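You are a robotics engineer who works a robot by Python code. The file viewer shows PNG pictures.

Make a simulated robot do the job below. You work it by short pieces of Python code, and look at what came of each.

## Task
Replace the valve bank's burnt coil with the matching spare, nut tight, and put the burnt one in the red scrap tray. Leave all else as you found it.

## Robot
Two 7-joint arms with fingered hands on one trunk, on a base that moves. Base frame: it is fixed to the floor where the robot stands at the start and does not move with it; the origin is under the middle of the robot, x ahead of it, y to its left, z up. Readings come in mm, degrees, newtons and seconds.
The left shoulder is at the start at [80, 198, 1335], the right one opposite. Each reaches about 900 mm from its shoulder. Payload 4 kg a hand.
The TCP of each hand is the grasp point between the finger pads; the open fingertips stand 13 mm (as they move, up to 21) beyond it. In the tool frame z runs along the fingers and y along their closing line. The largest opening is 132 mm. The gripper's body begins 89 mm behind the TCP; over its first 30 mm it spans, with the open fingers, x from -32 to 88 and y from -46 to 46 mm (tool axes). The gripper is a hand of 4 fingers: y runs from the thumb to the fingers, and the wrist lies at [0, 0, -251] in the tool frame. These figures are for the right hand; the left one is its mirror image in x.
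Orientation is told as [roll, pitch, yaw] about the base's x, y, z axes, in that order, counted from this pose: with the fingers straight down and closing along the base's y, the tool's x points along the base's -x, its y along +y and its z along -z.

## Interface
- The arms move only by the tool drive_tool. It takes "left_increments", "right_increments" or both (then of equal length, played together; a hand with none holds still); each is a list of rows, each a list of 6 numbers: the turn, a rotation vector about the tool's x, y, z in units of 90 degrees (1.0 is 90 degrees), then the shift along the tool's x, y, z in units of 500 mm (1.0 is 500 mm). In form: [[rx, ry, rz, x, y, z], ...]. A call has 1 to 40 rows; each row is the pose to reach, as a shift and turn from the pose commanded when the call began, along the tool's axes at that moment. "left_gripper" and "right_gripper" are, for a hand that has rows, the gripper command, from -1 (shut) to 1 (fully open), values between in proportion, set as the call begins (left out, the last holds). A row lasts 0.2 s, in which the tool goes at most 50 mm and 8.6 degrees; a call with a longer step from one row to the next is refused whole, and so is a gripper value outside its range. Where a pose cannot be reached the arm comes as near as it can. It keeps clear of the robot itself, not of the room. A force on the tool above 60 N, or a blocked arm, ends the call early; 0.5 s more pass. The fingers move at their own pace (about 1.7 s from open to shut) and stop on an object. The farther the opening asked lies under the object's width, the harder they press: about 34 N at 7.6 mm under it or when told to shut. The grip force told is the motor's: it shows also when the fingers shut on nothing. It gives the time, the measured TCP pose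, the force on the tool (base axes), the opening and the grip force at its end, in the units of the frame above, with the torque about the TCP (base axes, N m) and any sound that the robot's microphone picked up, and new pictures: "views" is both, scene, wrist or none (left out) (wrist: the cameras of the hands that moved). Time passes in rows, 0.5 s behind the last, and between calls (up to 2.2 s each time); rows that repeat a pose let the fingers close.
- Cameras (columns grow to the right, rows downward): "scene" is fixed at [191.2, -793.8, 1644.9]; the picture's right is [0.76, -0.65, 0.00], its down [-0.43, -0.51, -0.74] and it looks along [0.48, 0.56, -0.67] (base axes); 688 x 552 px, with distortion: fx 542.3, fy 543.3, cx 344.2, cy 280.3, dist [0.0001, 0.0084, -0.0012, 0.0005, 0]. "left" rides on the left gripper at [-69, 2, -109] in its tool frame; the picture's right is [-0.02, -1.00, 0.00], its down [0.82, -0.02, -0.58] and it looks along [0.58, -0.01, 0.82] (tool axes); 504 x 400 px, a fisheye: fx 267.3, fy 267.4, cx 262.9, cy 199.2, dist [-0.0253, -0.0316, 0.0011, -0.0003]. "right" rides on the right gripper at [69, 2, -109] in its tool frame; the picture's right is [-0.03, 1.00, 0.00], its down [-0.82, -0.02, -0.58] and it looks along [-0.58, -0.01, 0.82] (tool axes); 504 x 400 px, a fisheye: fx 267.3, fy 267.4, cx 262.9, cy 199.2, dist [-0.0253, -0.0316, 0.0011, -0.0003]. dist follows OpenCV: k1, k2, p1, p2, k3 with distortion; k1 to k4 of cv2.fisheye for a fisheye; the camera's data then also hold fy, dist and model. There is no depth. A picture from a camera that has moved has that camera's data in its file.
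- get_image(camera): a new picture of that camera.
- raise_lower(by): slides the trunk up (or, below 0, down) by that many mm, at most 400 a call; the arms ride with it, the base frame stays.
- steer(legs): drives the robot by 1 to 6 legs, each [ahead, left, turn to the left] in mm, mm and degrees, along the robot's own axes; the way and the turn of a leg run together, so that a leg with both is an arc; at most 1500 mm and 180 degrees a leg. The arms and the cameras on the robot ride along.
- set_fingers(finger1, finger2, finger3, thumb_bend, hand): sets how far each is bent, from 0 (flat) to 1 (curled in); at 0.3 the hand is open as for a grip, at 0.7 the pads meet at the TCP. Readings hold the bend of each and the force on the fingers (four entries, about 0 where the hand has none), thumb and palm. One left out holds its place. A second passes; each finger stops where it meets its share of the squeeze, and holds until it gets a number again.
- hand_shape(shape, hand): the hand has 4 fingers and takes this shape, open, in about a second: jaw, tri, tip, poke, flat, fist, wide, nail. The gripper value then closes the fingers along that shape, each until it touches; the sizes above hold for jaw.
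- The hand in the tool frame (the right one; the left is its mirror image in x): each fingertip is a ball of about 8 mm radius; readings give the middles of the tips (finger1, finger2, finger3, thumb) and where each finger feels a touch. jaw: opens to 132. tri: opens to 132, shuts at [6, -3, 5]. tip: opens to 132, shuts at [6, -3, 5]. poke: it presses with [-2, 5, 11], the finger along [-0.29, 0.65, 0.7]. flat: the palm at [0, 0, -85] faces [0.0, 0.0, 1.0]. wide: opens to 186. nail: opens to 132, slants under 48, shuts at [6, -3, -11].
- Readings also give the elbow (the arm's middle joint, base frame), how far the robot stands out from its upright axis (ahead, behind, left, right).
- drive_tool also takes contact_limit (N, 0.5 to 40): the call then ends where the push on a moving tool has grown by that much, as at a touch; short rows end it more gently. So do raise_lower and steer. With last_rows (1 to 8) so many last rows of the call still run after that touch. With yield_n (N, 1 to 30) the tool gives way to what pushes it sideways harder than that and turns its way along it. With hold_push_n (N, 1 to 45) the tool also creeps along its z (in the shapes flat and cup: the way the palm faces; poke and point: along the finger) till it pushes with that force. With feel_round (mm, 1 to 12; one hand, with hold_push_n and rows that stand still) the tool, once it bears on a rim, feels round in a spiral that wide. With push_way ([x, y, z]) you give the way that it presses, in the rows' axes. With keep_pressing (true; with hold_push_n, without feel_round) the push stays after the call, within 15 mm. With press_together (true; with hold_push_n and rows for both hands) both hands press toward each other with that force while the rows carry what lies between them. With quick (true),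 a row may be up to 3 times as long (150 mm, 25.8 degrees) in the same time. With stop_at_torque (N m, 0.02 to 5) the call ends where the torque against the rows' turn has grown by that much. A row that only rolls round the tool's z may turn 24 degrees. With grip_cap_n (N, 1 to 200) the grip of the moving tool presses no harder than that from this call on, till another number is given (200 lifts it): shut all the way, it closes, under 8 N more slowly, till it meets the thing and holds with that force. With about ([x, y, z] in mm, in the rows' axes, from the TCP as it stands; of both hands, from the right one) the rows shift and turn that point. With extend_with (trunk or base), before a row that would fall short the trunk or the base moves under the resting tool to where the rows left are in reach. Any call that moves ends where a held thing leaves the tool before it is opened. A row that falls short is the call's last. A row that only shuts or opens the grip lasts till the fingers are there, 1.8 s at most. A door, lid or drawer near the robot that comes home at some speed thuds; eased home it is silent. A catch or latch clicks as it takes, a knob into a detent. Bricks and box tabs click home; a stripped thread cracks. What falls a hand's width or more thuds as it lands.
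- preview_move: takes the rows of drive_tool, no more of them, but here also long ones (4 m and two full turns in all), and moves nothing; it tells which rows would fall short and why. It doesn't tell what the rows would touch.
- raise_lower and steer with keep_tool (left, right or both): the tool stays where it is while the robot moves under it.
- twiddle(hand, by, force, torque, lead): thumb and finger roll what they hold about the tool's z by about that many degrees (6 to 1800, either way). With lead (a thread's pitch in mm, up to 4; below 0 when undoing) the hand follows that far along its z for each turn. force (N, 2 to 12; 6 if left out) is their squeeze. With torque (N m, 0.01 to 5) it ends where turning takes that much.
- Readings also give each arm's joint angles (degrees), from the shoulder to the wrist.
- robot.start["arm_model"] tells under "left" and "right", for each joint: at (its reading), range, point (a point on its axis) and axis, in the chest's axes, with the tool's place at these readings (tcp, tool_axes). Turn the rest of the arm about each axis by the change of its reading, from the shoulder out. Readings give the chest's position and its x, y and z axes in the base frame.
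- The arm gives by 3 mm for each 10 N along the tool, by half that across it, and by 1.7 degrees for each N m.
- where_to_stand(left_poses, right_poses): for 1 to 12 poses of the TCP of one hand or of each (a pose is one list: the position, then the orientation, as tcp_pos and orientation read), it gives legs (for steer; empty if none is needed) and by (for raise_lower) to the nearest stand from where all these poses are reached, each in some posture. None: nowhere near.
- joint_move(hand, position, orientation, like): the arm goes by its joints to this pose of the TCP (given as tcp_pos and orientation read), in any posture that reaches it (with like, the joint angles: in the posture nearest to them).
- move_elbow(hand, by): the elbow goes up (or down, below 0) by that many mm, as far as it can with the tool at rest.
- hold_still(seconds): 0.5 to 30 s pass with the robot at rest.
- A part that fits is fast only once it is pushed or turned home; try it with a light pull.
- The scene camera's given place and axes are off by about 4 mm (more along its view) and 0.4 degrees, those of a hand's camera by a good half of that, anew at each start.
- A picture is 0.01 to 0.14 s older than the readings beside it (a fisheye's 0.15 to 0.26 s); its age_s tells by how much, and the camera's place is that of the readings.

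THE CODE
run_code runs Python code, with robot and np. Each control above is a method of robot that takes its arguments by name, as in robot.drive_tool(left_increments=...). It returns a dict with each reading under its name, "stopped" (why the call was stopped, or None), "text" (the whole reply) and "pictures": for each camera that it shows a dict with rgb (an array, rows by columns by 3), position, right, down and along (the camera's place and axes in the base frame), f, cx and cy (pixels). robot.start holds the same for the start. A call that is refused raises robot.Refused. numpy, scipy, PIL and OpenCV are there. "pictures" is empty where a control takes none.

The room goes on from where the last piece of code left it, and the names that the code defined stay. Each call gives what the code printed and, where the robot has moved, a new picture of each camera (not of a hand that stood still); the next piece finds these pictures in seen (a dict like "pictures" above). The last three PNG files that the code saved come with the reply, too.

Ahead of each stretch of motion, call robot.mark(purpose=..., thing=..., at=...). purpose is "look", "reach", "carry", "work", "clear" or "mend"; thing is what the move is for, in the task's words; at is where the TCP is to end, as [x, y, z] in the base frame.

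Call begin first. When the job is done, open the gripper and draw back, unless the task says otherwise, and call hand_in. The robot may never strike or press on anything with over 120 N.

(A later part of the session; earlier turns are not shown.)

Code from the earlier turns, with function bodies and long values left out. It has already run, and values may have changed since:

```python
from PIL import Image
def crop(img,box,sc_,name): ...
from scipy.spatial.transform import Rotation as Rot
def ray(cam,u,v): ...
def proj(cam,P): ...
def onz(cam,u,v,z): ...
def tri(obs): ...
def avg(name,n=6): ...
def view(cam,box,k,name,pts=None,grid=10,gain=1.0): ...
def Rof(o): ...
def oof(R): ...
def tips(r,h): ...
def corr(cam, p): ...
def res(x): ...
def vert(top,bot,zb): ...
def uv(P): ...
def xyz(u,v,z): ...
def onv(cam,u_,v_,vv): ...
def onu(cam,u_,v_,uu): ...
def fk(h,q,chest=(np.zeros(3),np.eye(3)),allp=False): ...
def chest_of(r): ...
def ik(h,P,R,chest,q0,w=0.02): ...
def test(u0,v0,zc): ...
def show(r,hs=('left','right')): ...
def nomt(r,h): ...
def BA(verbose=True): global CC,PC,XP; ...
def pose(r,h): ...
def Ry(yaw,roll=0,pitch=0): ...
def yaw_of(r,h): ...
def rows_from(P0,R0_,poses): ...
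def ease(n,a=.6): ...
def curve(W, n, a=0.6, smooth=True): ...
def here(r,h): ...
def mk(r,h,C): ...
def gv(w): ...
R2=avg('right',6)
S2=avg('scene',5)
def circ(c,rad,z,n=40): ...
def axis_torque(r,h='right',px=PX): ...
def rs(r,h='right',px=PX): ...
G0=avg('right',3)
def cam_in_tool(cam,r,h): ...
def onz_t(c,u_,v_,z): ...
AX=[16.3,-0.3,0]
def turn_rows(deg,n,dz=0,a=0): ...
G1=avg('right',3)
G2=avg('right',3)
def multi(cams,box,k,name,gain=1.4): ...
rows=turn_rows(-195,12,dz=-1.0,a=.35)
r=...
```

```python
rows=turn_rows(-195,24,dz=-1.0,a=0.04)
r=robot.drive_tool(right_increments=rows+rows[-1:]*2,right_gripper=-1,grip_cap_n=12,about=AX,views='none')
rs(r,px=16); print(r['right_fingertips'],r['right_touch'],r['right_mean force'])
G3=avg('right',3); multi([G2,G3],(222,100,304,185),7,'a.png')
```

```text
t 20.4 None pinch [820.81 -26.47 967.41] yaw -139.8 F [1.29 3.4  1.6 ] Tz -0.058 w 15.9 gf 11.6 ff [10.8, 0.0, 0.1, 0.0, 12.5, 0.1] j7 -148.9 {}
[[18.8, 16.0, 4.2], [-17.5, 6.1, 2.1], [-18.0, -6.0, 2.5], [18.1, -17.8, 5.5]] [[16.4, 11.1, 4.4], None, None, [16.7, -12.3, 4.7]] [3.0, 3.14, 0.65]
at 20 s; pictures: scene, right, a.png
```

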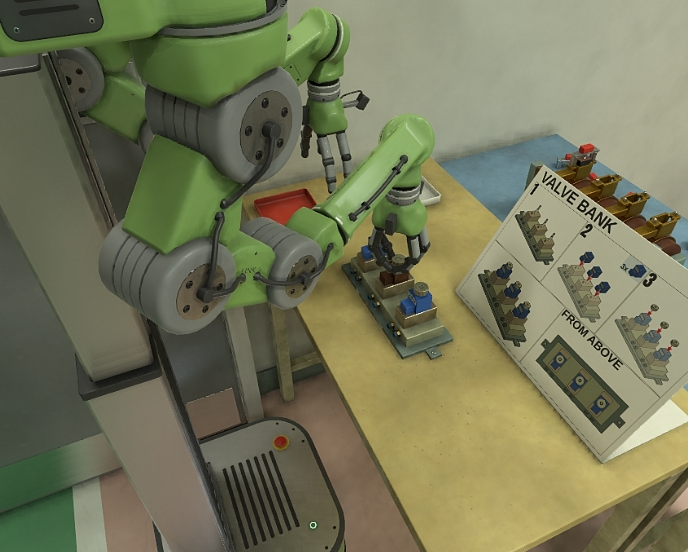

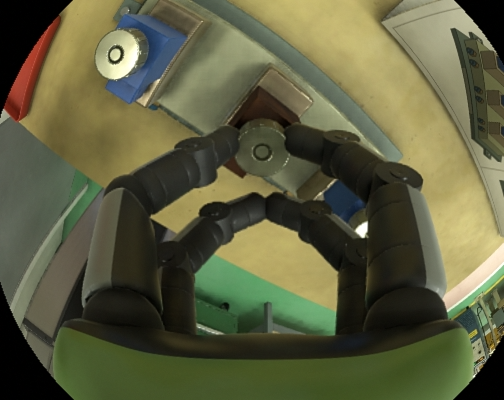

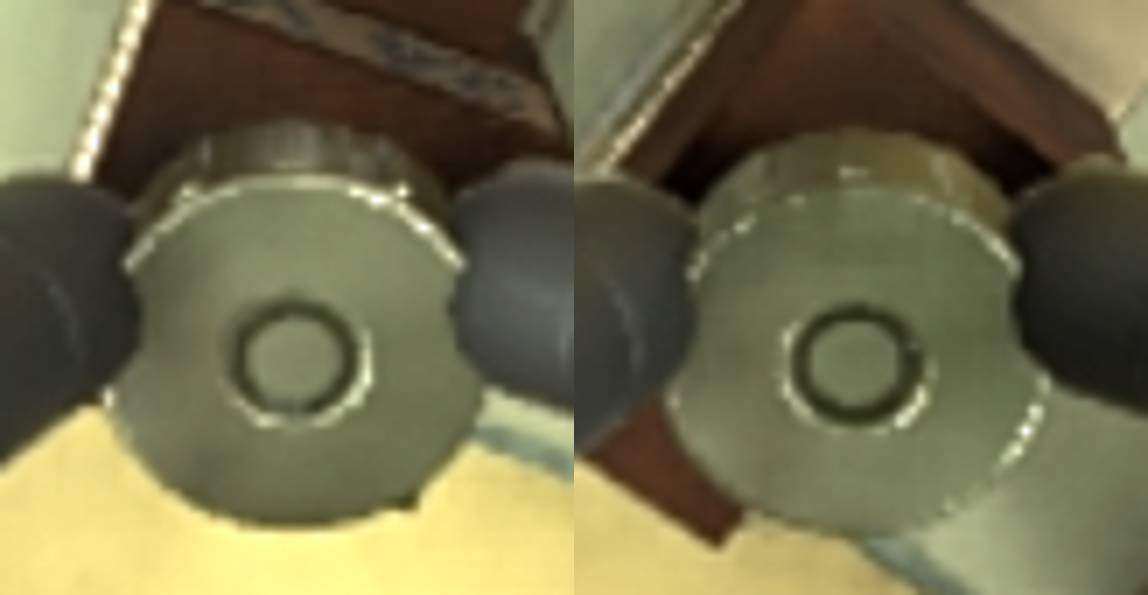

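```python
def orbit(deg,n,a0,a1=None,dz=0,a=0):
    # rows that turn about a fixed upright axis, which lies at a0 (then a1) in the tool frame
    a0=np.array(a0,float); a1=a0 if a1 is None else np.array(a1,float); out=[]
    for t in ease(n,a):
        R=Rot.from_euler('z',deg*t,degrees=True).as_matrix(); p=a0-R@(a0+(a1-a0)*min(1,2*t))+[0,0,dz*t]
        out.append([0,0,deg*t/90,*(p/500)])
    return out
AX2=[18.2,-0.3,0]
rows=[[0]*6]+orbit(315,17,AX,AX2,a=.35)
r=robot.drive_tool(right_increments=rows+rows[-1:],right_gripper=gv(38),quick=True,views='none'); rs(r,px=18.2)
AX=AX2
G4=avg('right',3)
r=robot.drive_tool(right_increments=[[0]*6],right_gripper=-1,grip_cap_n=12,views='none'); rs(r,px=18.2); print(r['right_fingertips'],r['right_touch'])
G5=avg('right',3); multi([G4,G5],(212,100,314,185),7,'a.png')
```

```text
t 25.7 None pinch [821.37 -27.77 966.07] yaw -94.9 F [-0.91  0.25 -0.1 ] Tz -0.027 w 38.6 gf 0.0 ff [0.0, 0.0, 0.0, 0.0, 0.0, 0.0] j7 136.6 {}
t 27.1 None pinch [821.53 -27.8  966.07] yaw -94.7 F [-0.21  0.36 -0.1 ] Tz -0.014 w 18.4 gf 0.1 ff [0.1, 0.0, 0.0, 0.1, 0.2, 0.1] j7 136.4 {}
Traceback (most recent call last):
  File "code25", line 13, in <module>
    r=robot.drive_tool(right_increments=[[0]*6],right_gripper=-1,grip_cap_n=12,views='none'); rs(r,px=18.2); print(r['right_fingertips'],r['right_touch'])
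                                                                                                                                         ~^^^^^^^^^^^^^^^
KeyError: 'right_touch'
at 27 s; pictures: scene, right
```

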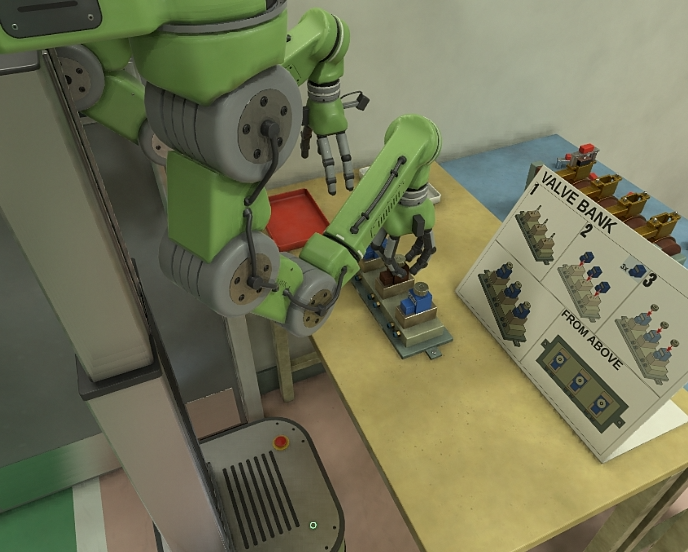

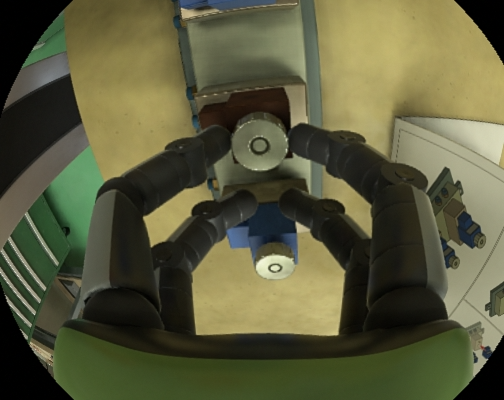

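```python
print(r['text'])
G5=avg('right',3); multi([G4,G5],(212,100,314,225),7,'a.png')
TC={'position':np.array([69,2,-109.]),'right':np.array([-0.026,0.9997,0]),'down':np.array([-0.8162,-0.0212,-0.5774]),'along':np.array([-0.5775,-0.0145,0.8163])}
TC={**G5,**TC}; TCR=corr(TC,PC['r'])
print(onz_t(TCR,260,145,-1))
```

```text
time_s: 27.1
left_tcp_pos: [782.6, -35.9, 1059.0]
left_orientation: [-0.1, 0.1, -16.6]
left_wrist_force: [-0.5, 0.2, -0.3]
left_mean force: [0.04, 0.02, 0.03]
left_moment: [0.0, -0.01, 0.02]
left_grip_width: 131.5
left_gripper_force: 0.1
left_shape: jaw
left_bend: [0.3, 0.3, 0.3, 0.3]
left_finger forces: [0.1, 0.0, 0.0, 0.0, 0.1, 0.0]
left_fingertips: [[-17.5, 73.5, 4.7], [17.6, 74.3, 5.3], [18.3, -74.0, 5.6], [-18.2, -73.6, 4.7]]
left_joint angles: [-0.8, -63.2, 94.7, 86.3, 73.1, -162.8, 164.0]
left_elbow: [503.3, 50.4, 1201.1]
right_tcp_pos: [773.7, -275.6, 966.1]
right_orientation: [0.2, -0.1, -111.1]
right_wrist_force: [-0.1, 0.4, -0.1]
right_mean force: [-0.12, -0.04, 0.1]
right_moment: [0.03, -0.02, -0.01]
right_grip_width: 18.4
right_gripper_force: 0.1
right_shape: tip
right_bend: [0.63, 0.68, 0.7, 0.61]
right_finger forces: [0.1, 0.0, 0.0, 0.1, 0.2, 0.1]
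right_fingertips: [[18.3, 19.0, 6.3], [-17.8, 11.1, 4.5], [-17.7, -7.7, 6.5], [17.1, -22.5, 5.1]]
right_joint angles: [-27.2, -14.2, 40.9, 91.9, 104.5, 165.0, 136.4]
right_elbow: [489.9, -322.7, 1106.7]
right joints allow a turn about the tool's z of: [30.0, -340.0]
trunk travel left (down, up): [-810.0, 30.0]
robot x, y, heading: [402.9, -131.0, -16.8]
stands out: [456.0, 275.0, 278.0, 291.0]
chest position: [405.7, -126.6, 1401.2]
chest axes: [[0.9586, -0.2848, -0.0011], [0.2848, 0.9586, -0.0004], [0.0011, 0.0, 1.0]]
[17.94 -1.25 -1.  ]
at 27 s; pictures: a.png
```

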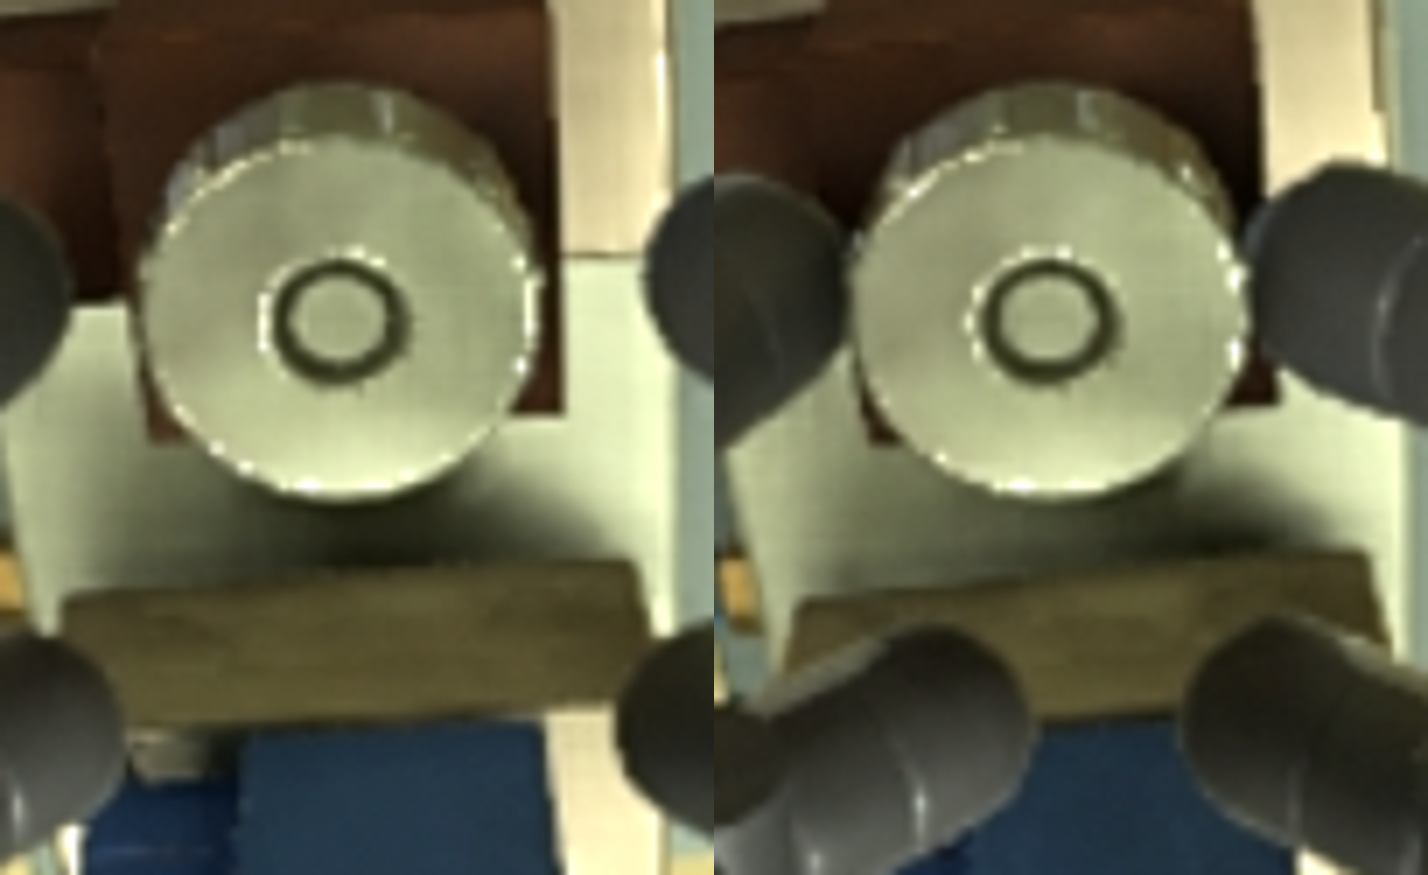

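```python
rows=[[0]*6]*2+orbit(-305,36,AX,dz=-1.8,a=0.0)
r=robot.drive_tool(right_increments=rows+rows[-1:]*2,right_gripper=-1,grip_cap_n=14,views='none')
rs(r,px=18.2); print(r['right_fingertips'],r.get('right_touch'),r['right_mean force'])
G6=avg('right',3); multi([G5,G6],(212,100,314,225),7,'a.png')
```

```text
t 35.2 None pinch [818.51 -27.87 968.06] yaw -149.4 F [-3.05 -2.04 -0.5 ] Tz 0.004 w 13.3 gf 13.9 ff [11.5, 0.1, 0.1, 0.1, 12.2, 0.0] j7 -139.4 {}
[[18.5, 16.7, 5.2], [-18.1, 5.4, 5.1], [-18.4, -3.6, 4.8], [17.7, -19.2, 5.5]] [[18.3, 9.9, 5.3], None, None, [18.6, -13.9, 5.2]] [-3.15, -0.3, -0.54]
at 35 s; pictures: scene, right, a.png
```

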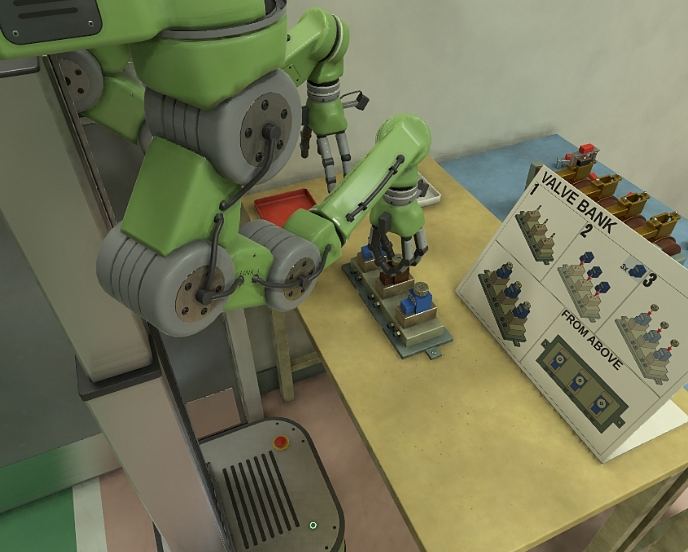

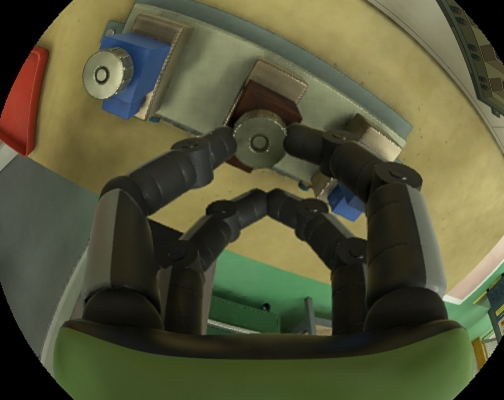

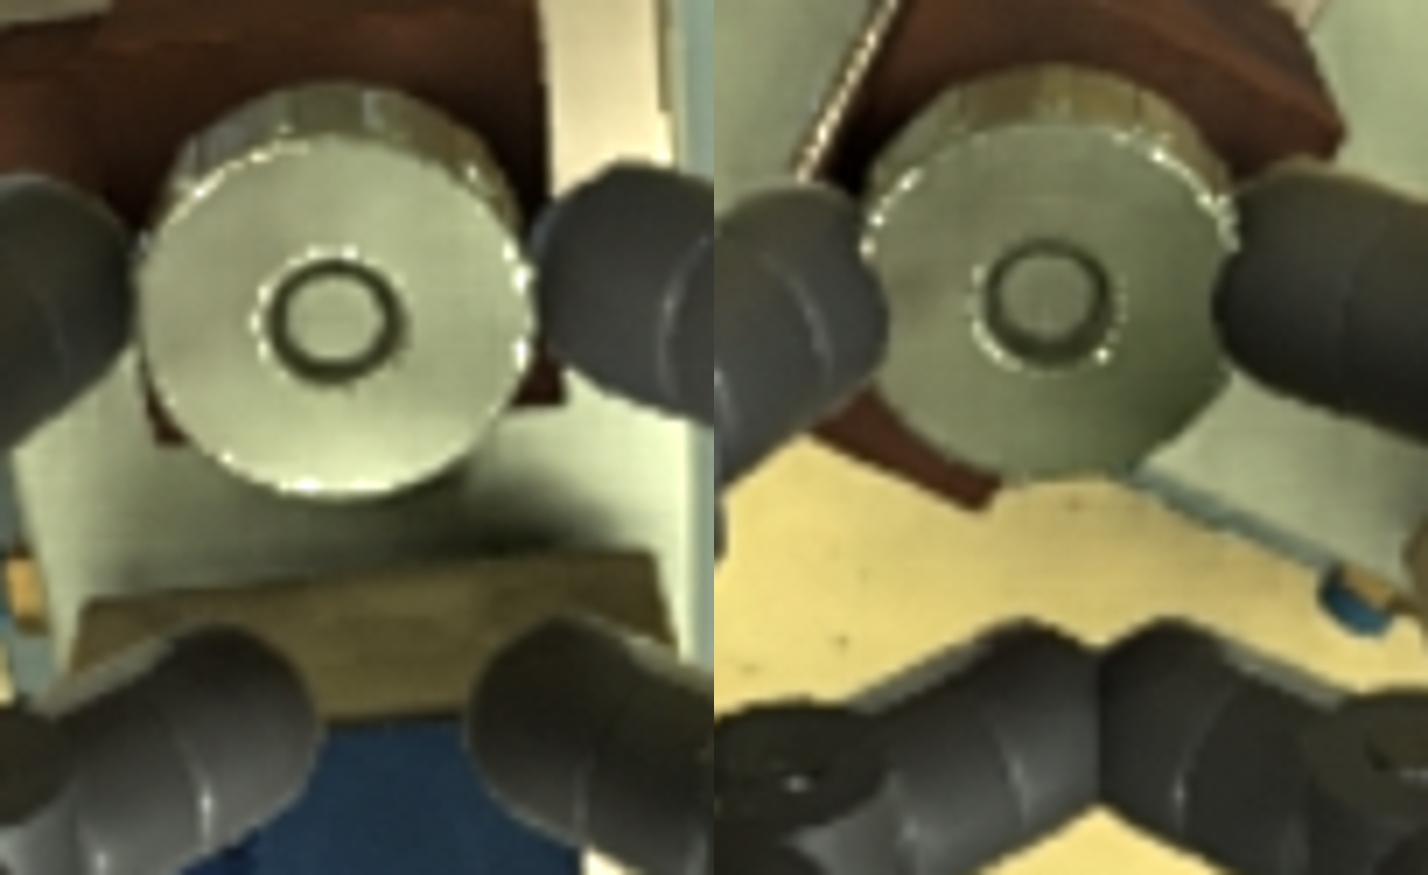

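```python
rows=[[0,0,0,0,0,-1.5/500]]*3
r=robot.drive_tool(right_increments=rows,views='none'); rs(r,px=18.2); print(r['right_mean force'])
```

```text
t 35.9 None pinch [818.5  -27.8  968.33] yaw -149.5 F [-2.23 -2.33 -1.9 ] Tz -0.004 w 13.3 gf 14.1 ff [11.6, 0.0, 0.0, 0.0, 11.7, 0.0] j7 -139.3 {}
[-3.4, -1.11, -1.56]
at 36 s; pictures: scene
```

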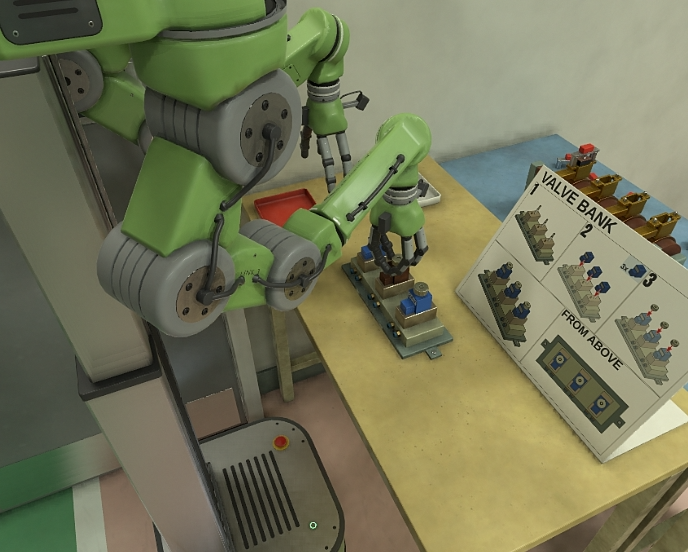

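```python
total=525; zcmd=4.3   # degrees undone; commanded rise over the first grip height
PITCH=1.5
def back(deg,dz,a0,a1):
    rows=[[0]*6]+orbit(deg,16,a0,a1,dz=dz,a=.3)
    return robot.drive_tool(right_increments=rows,right_gripper=gv(36),quick=True,views='none')
def undo(deg,pull=2.5):
    rows=orbit(-deg,36,AX,dz=-deg/360*PITCH)
    for i,k in zip(range(-5,0),np.linspace(.2,1,5)): rows[i][5]-=k*pull/500
    robot.drive_tool(right_increments=[[0]*6],right_gripper=-1,grip_cap_n=14,views='none')
    return robot.drive_tool(right_increments=[[0]*6]+rows+rows[-1:]*3,views='none')
AX2=[17.6,-0.2,0]
r=back(305,zcmd-total/360*PITCH,AX,AX2); AX=AX2; zcmd=total/360*PITCH; rs(r,px=17.6)
G7=avg('right',2)
r=undo(305); total+=305; zcmd+=305/360*PITCH+2.5
rs(r,px=17.6); print(r['right_fingertips'],r.get('right_touch'),r['right_mean force'])
G8=avg('right',3); multi([G7,G8],(212,100,314,225),7,'a.png')
```

```text
t 40.7 None pinch [820.66 -28.34 967.93] yaw -94.8 F [-0.07 -0.12  0.6 ] Tz -0.031 w 37.3 gf 0.1 ff [0.0, 0.1, 0.0, 0.0, 0.1, 0.0] j7 136.5 {}
t 50.2 None pinch [819.52 -28.65 969.89] yaw -149.7 F [-1.79 -1.36 -2.5 ] Tz -0.005 w 15.0 gf 13.9 ff [12.0, 0.0, 0.0, 0.0, 11.8, 0.1] j7 -138.1 {}
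[[18.1, 16.1, 4.5], [-18.4, 4.9, 3.8], [-17.9, -4.8, 3.8], [18.7, -18.9, 4.7]] [[18.5, 10.1, 5.1], None, None, [18.6, -13.9, 5.2]] [-2.72, -0.42, -3.23]
at 50 s; pictures: scene, a.png
```

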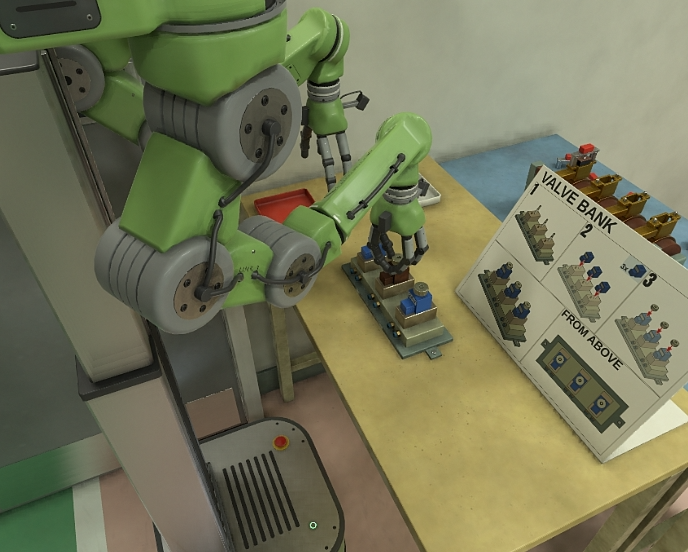

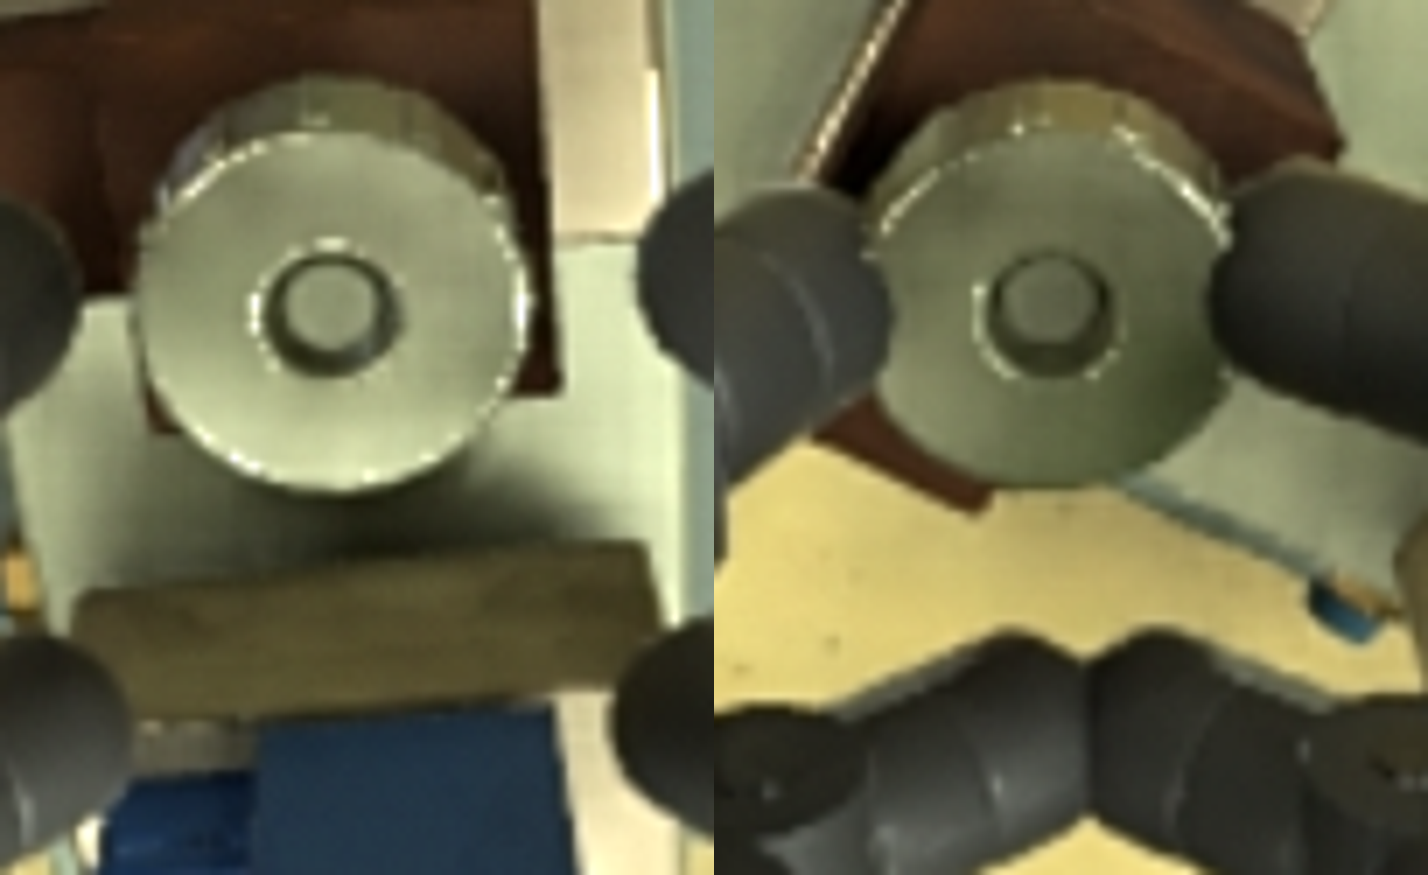

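```python
PITCH=1.3
GG=[]
for i in range(3):
    r=back(305,zcmd-total/360*PITCH,AX,AX); zcmd=total/360*PITCH
    r=undo(305); total+=305; zcmd+=305/360*PITCH+2.5
    rs(r,px=17.6); print(total,r.get('right_touch'),r['right_mean force'])
    GG.append(avg('right',2))
    if r['stopped'] or r['right_mean force'][2]>-1.8: break
multi(GG,(222,105,304,180),6,'a.png')
```

```text
t 65.5 None pinch [820.24 -28.31 972.32] yaw -149.6 F [-0.64  0.75  0.2 ] Tz -0.007 w 14.6 gf 14.3 ff [12.5, 0.0, 0.0, 0.1, 12.7, 0.1] j7 -138.6 {}
1135 [[19.6, 11.1, 4.5], None, None, [17.2, -12.5, 3.7]] [-0.28, -0.1, -0.64]
at 65 s; pictures: scene, right, a.png
```

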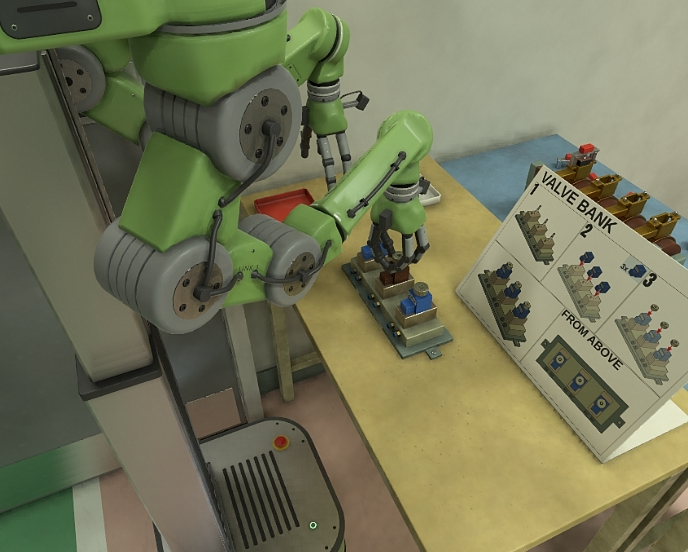

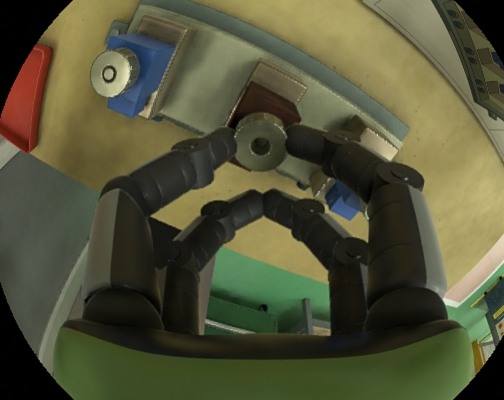

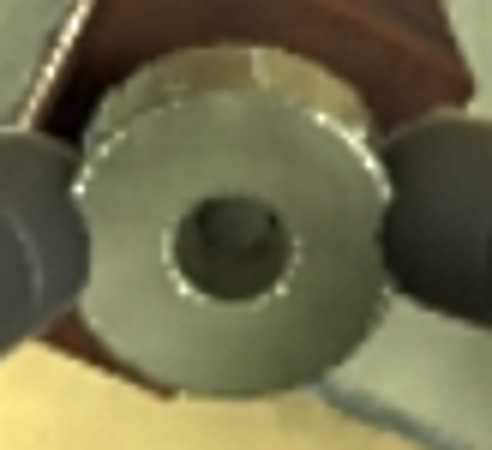

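```python
r_nut=r; GN=GG[-1]
Rn=Ry(210.3); 
CMD={'right':np.r_[uv(xyz(819.6,-28.2,972.3)-Rn@[17.6,0,0]),210.3],'left':np.r_[uv([781.8,-35.7,1060.1]),-0.2]}
NUTPOSE=CMD['right'].copy()
def rows_c(h,C):
    c=CMD[h]; P0,R0_=xyz(*c[:3]),Ry(c[3])
    return [[0,0,-(k[3]-c[3])/90,*(R0_.T@(xyz(*k[:3])-P0)/500)] for k in C]
def go(left=None,right=None,**kw):
    a={}
    if left is not None: a['left_increments']=rows_c('left',left)
    if right is not None: a['right_increments']=rows_c('right',right)
    r=robot.drive_tool(**a,**kw)
    if left is not None: CMD['left']=np.array(left[-1],float)
    if right is not None: CMD['right']=np.array(right[-1],float)
    if r['stopped']: print('STOPPED',r['stopped'])
    return r
c=CMD['right']
up=np.array([c+[0,0,z,0] for z in (3,9,17,27)])
CR=np.r_[up,curve([up[-1],up[-1]+[0,0,35,0],[c[0]-10,-265,1045,c[3]]],11,a=.3)]
CL=curve([CMD['left'],[775,150,1055,-80],[807.5,-27.4,1035,-160],[807.5,-27.4,1002,-180]],30,a=.15)
CR=np.r_[CR,np.repeat(CR[-1:],len(CL)-len(CR),0)]
print(np.abs(np.diff(CL,axis=0)).max(0),np.abs(np.diff(CR,axis=0)).max(0))
print(np.c_[CL,CR][::3])
p=robot.preview_move(left_increments=rows_c('left',CL),right_increments=rows_c('right',CR)); print(p['text'])
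```

```text
[ 2.65 14.46  8.42  6.89] [ 1.29 29.4  16.13  0.  ]
[[ 761.03  184.15 1059.77   -5.3   804.4   -37.08  975.3   210.3 ]
 [ 763.96  176.98 1058.77  -20.98  804.4   -37.08  999.3   210.3 ]
 [ 767.18  168.75 1057.64  -37.88  802.88  -71.83 1032.52  210.3 ]
 [ 771.09  156.79 1056.08  -56.42  799.24 -154.86 1039.66  210.3 ]
 [ 776.11  137.28 1053.71  -76.37  795.92 -230.44 1043.38  210.3 ]
 [ 782.61  106.62 1050.15  -96.99  794.4  -265.   1045.    210.3 ]
 [ 790.14   67.37 1045.68 -117.26  794.4  -265.   1045.    210.3 ]
 [ 797.68   26.18 1040.24 -136.32  794.4  -265.   1045.    210.3 ]
 [ 803.84   -7.44 1032.71 -153.75  794.4  -265.   1045.    210.3 ]
 [ 807.33  -26.46 1018.3  -169.76  794.4  -265.   1045.    210.3 ]]
right hand would fall short: row 11, 12, 13, 14, 15, 16, 17, 18, 19, 20, 21, 22, 23, 24, 25, 26, 27, 28, 29, 30 (row 11: joint 3, 7 at its end (1 is at the shoulder); short by 20.0 mm and 0.0 degrees; no clear posture reaches the last pose from here; it does with the base 0.0 mm ahead and 100.0 to the left; it does with the tool turned by [-15.0, -4.0, 0.0] degrees about the base axes; with extend_with the robot looks for a place from which the rows are in reach)
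left fingertips at the last pose, as now bent (base frame): [[728.0, -320.0, 997.0], [763.0, -330.0, 997.0], [805.0, -188.0, 997.0], [770.0, -178.0, 997.0]]
right fingertips at the last pose, as now bent (base frame): [[709.0, -490.0, 1041.0], [671.0, -487.0, 1039.0], [668.0, -477.0, 1039.0], [700.0, -456.0, 1041.0]]
at 65 s; pictures: scene
```

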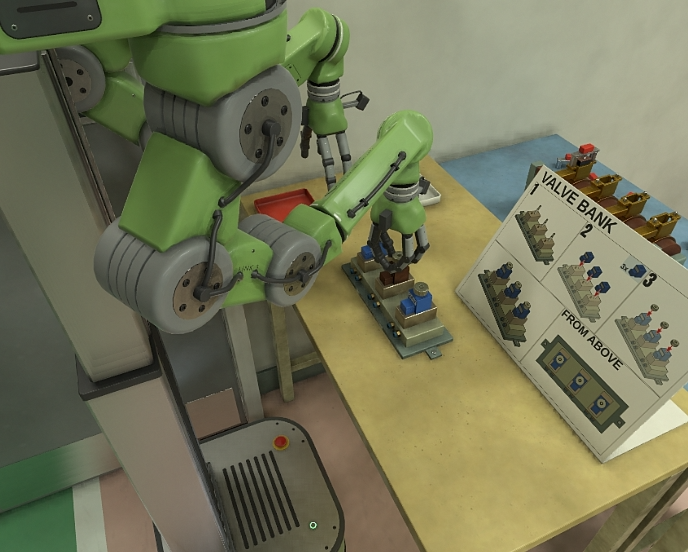

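```python
CR=np.r_[up,curve([up[-1],up[-1]+[0,-10,18,-2],[c[0]+5,-265,1020,165]],11,a=.3)]
CR=np.r_[CR,np.repeat(CR[-1:],len(CL)-len(CR),0)]
p=robot.preview_move(left_increments=rows_c('left',CL),right_increments=rows_c('right',CR)); print(p['text'])
if 'short' not in p['text']:
    robot.mark(purpose='reach',thing='burnt coil (the right hand holds the nut aside)',at=xyz(*CL[-1,:3]).tolist())
    r=go(left=CL,right=CR,left_gripper=gv(50)); show(r); print(r['left_fingertips'],r['right_finger forces'])
```

```text
right hand would fall short: row 14, 15, 16, 17, 18, 19, 20, 21, 22, 23, 24, 25, 26, 27, 28, 29, 30 (row 14: the arm would meet the robot's body; short by 8.0 mm and 2.0 degrees; another posture of the arm reaches the last pose; with extend_with the robot looks for a place from which the rows are in reach)
left fingertips at the last pose, as now bent (base frame): [[728.0, -320.0, 997.0], [763.0, -330.0, 997.0], [805.0, -188.0, 997.0], [770.0, -178.0, 997.0]]
right fingertips at the last pose, as now bent (base frame): [[709.0, -506.0, 1016.0], [684.0, -477.0, 1015.0], [690.0, -468.0, 1015.0], [727.0, -476.0, 1016.0]]
at 65 s; pictures: scene
```

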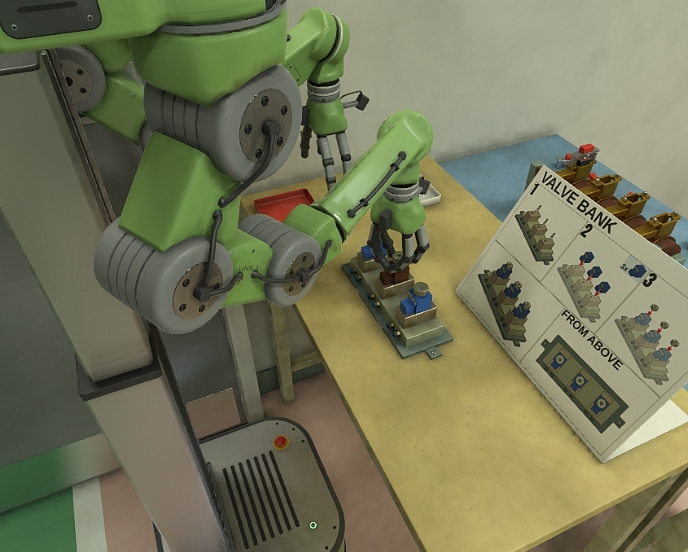

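```python
CR=np.r_[up,curve([up[-1],up[-1]+[3,-10,18,-2],[850,-260,1020,165]],11,a=.3)]
CR=np.r_[CR,np.repeat(CR[-1:],len(CL)-len(CR),0)]
p=robot.preview_move(left_increments=rows_c('left',CL),right_increments=rows_c('right',CR)); print(p['text'])
if 'short' not in p['text']:
    robot.mark(purpose='reach',thing='burnt coil (the right hand holds the nut aside)',at=xyz(*CL[-1,:3]).tolist())
    r=go(left=CL,right=CR,left_gripper=gv(50)); show(r); print(r['left_fingertips'],r['right_finger forces'])
```

```text
every row is in reach
left fingertips at the last pose, as now bent (base frame): [[728.0, -320.0, 997.0], [763.0, -330.0, 997.0], [805.0, -188.0, 997.0], [770.0, -178.0, 997.0]]
right fingertips at the last pose, as now bent (base frame): [[749.0, -513.0, 1016.0], [725.0, -484.0, 1015.0], [730.0, -475.0, 1015.0], [767.0, -483.0, 1016.0]]
t 72.6 stopped None
left uvz [ 806.72  -27.97 1001.3 ] ori [ -0.3   0.  179.9] F [0.4, -0.1, -0.5] M [-0.03, -0.04, -0.02] w 49.5 gf 0.1 q [-35.9, -26.4, 75.6, 63.2, 59.5, -147.5, 5.6]
right uvz [ 850.2  -260.35 1018.2 ] ori [ -0.2   0.1 165.2] F [0.3, 0.2, 0.0] M [-0.02, -0.03, 0.01] w 15.0 gf 13.7 q [9.0, -36.4, 87.0, 61.4, 121.6, 146.0, -142.7]
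[[-17.7, 31.5, 5.1], [17.8, 32.4, 4.4], [17.8, -31.9, 5.1], [-17.6, -33.7, 4.5]] [12.6, 0.1, 0.0, 0.1, 12.6, 0.0]
at 73 s; pictures: scene, right, left
```

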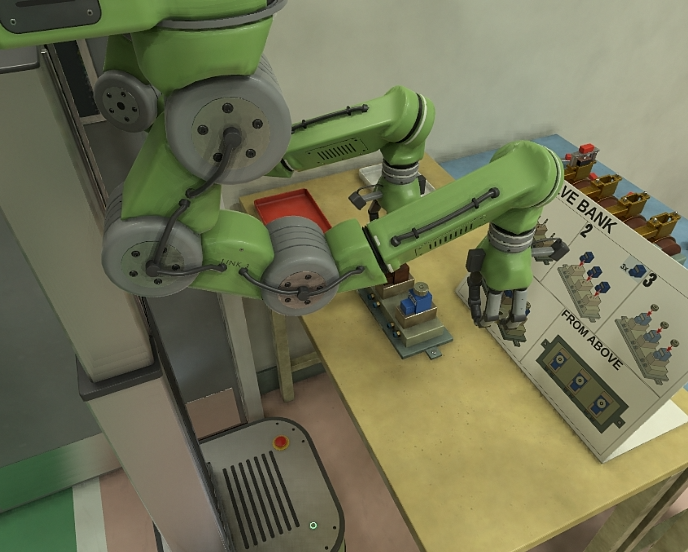

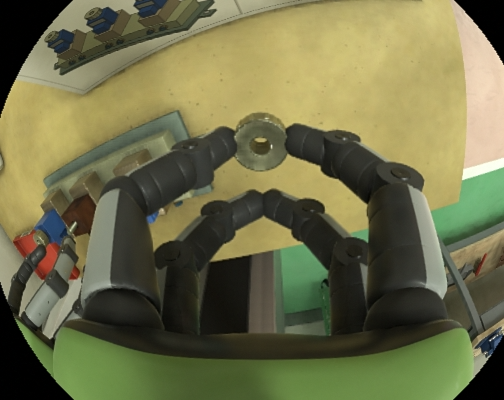

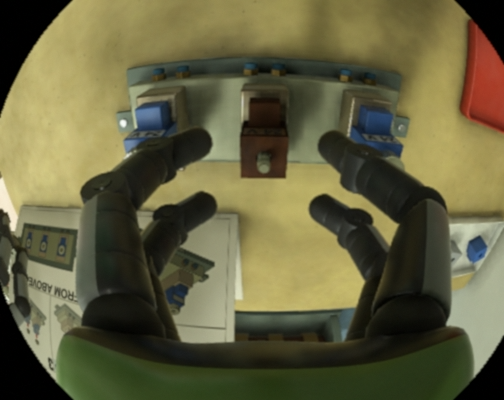

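```python
r3=r
L3=avg('left',6); R4=avg('right',4)
c=corr(L3,PC['l'])
view(L3,(180,70,350,235),7,'a.png',proj(c,np.r_[tips(r,'left'),[XP[k] for k in ('nutM','cMBR','cMBL','cMFR','cMFL','vMFR','vMFL')]]),gain=1.6)
view(L3,(105,45,425,185),4,'b.png',proj(c,[XP[k] for k in ('screwR','screwL','pFL','pFR')]),gain=1.4)
multi([GN,R4],(222,105,304,180),7,'c.png')
```

```text
at 73 s; pictures: a.png, b.png, c.png
```

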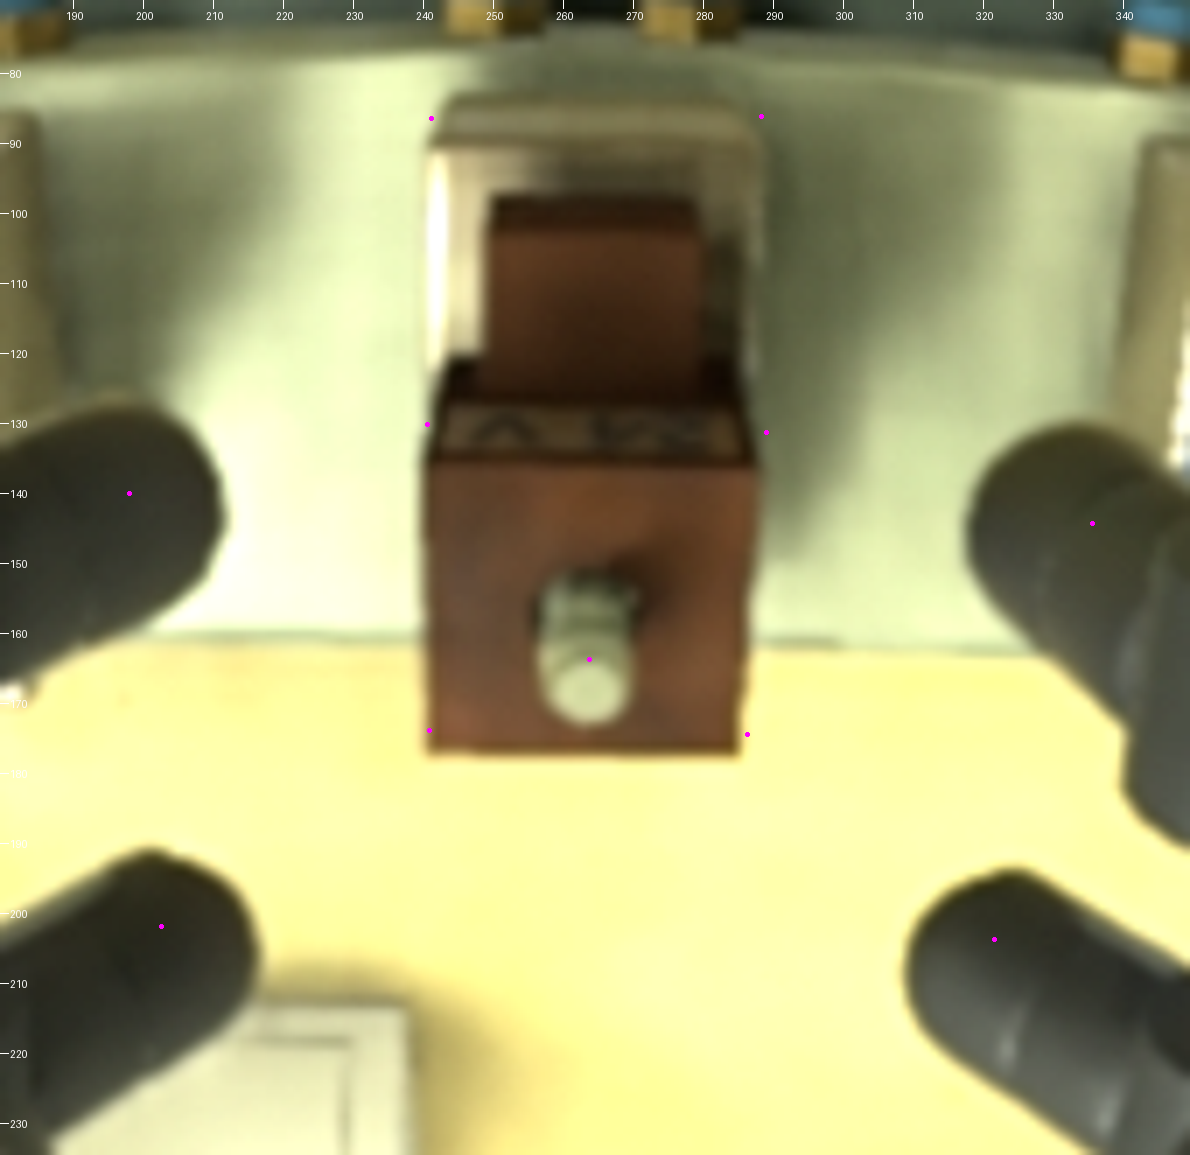

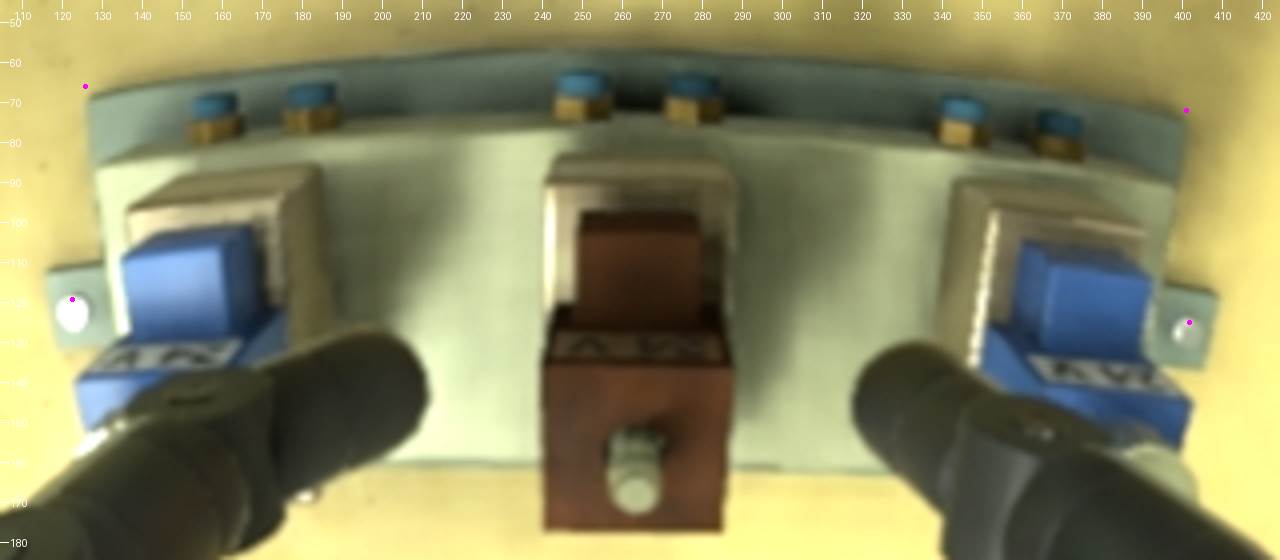

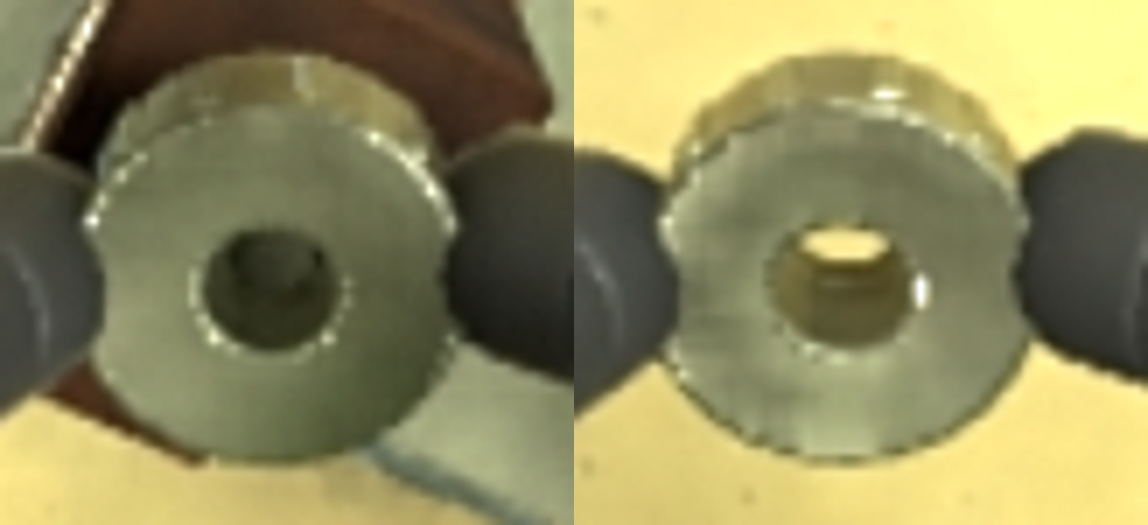

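```python
def onx_t(c,u_,v_,x): o,d=ray(c,u_,v_); return o+d*(x-o[0])/d[0]
for p in [(366,139),(168,145),(384,139),(425,180),(440,185),(100,185),(88,192)]: print(p,onx_t(TCR,*p,28))
view(R2,(60,100,470,340),3,'a.png',gain=1.8,grid=20)
view(S2,(365,205,445,270),12,'b.png',gain=1.5)
```

```text
(366, 139) [ 28.    40.53 -17.27]
(168, 145) [ 28.   -36.1  -19.09]
(384, 139) [ 28.    48.99 -16.32]
(425, 180) [ 28.    51.22 -47.5 ]
(440, 185) [ 28.    55.95 -50.34]
(100, 185) [ 28.   -52.68 -46.25]
(88, 192) [ 28.   -55.74 -50.11]
at 73 s; pictures: a.png, b.png
```

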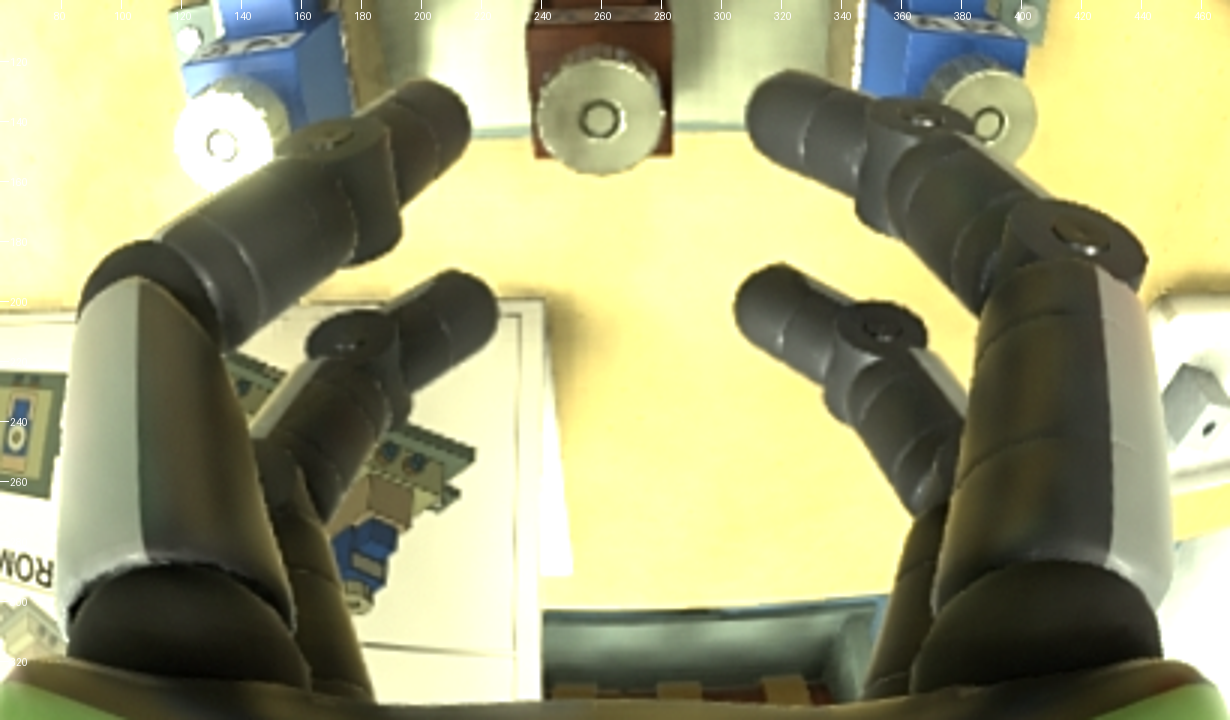

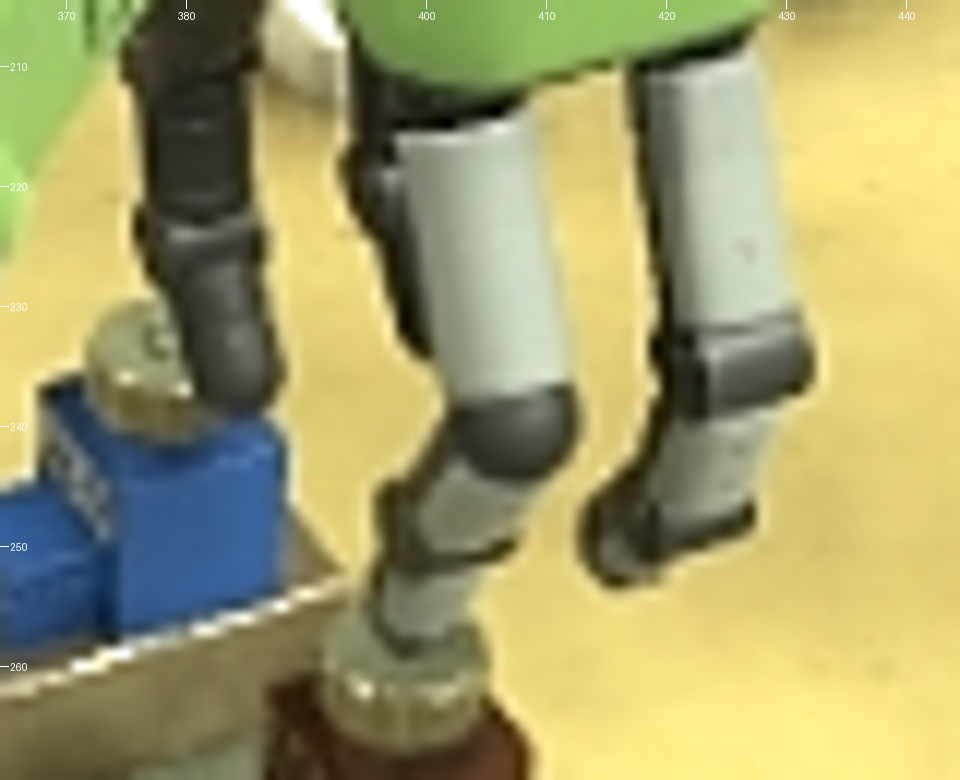

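```python
GRIP=np.array([808.3,-27.4,934,-180])
robot.mark(purpose='reach',thing='burnt coil',at=xyz(*GRIP[:3]).tolist())
C=curve([CMD['left'],GRIP],7)
r=go(left=np.r_[C,C[-1:]],left_gripper=gv(45),views='none'); show(r,['left']); print(r['left_finger forces'])
r4=r; L4=avg('left',6)
view(L4,(180,70,350,245),7,'a.png',proj(corr(L4,PC['l']),np.r_[tips(r,'left'),[XP[k] for k in ('nutM','cMBR','cMBL','cMFR','cMFL','vMFR','vMFL')]]),gain=1.6)
```

```text
t 74.6 stopped None
left uvz [807.91 -29.18 932.4 ] ori [ -0.3   0.  179.9] F [0.9, 0.4, -0.1] M [0.02, 0.03, -0.03] w 44.1 gf 0.0 q [-35.8, -22.2, 61.0, 66.3, 48.9, -133.3, -5.0]
[0.1, 0.1, 0.0, 0.1, 0.1, 0.0]
at 75 s; pictures: scene, left, a.png
```

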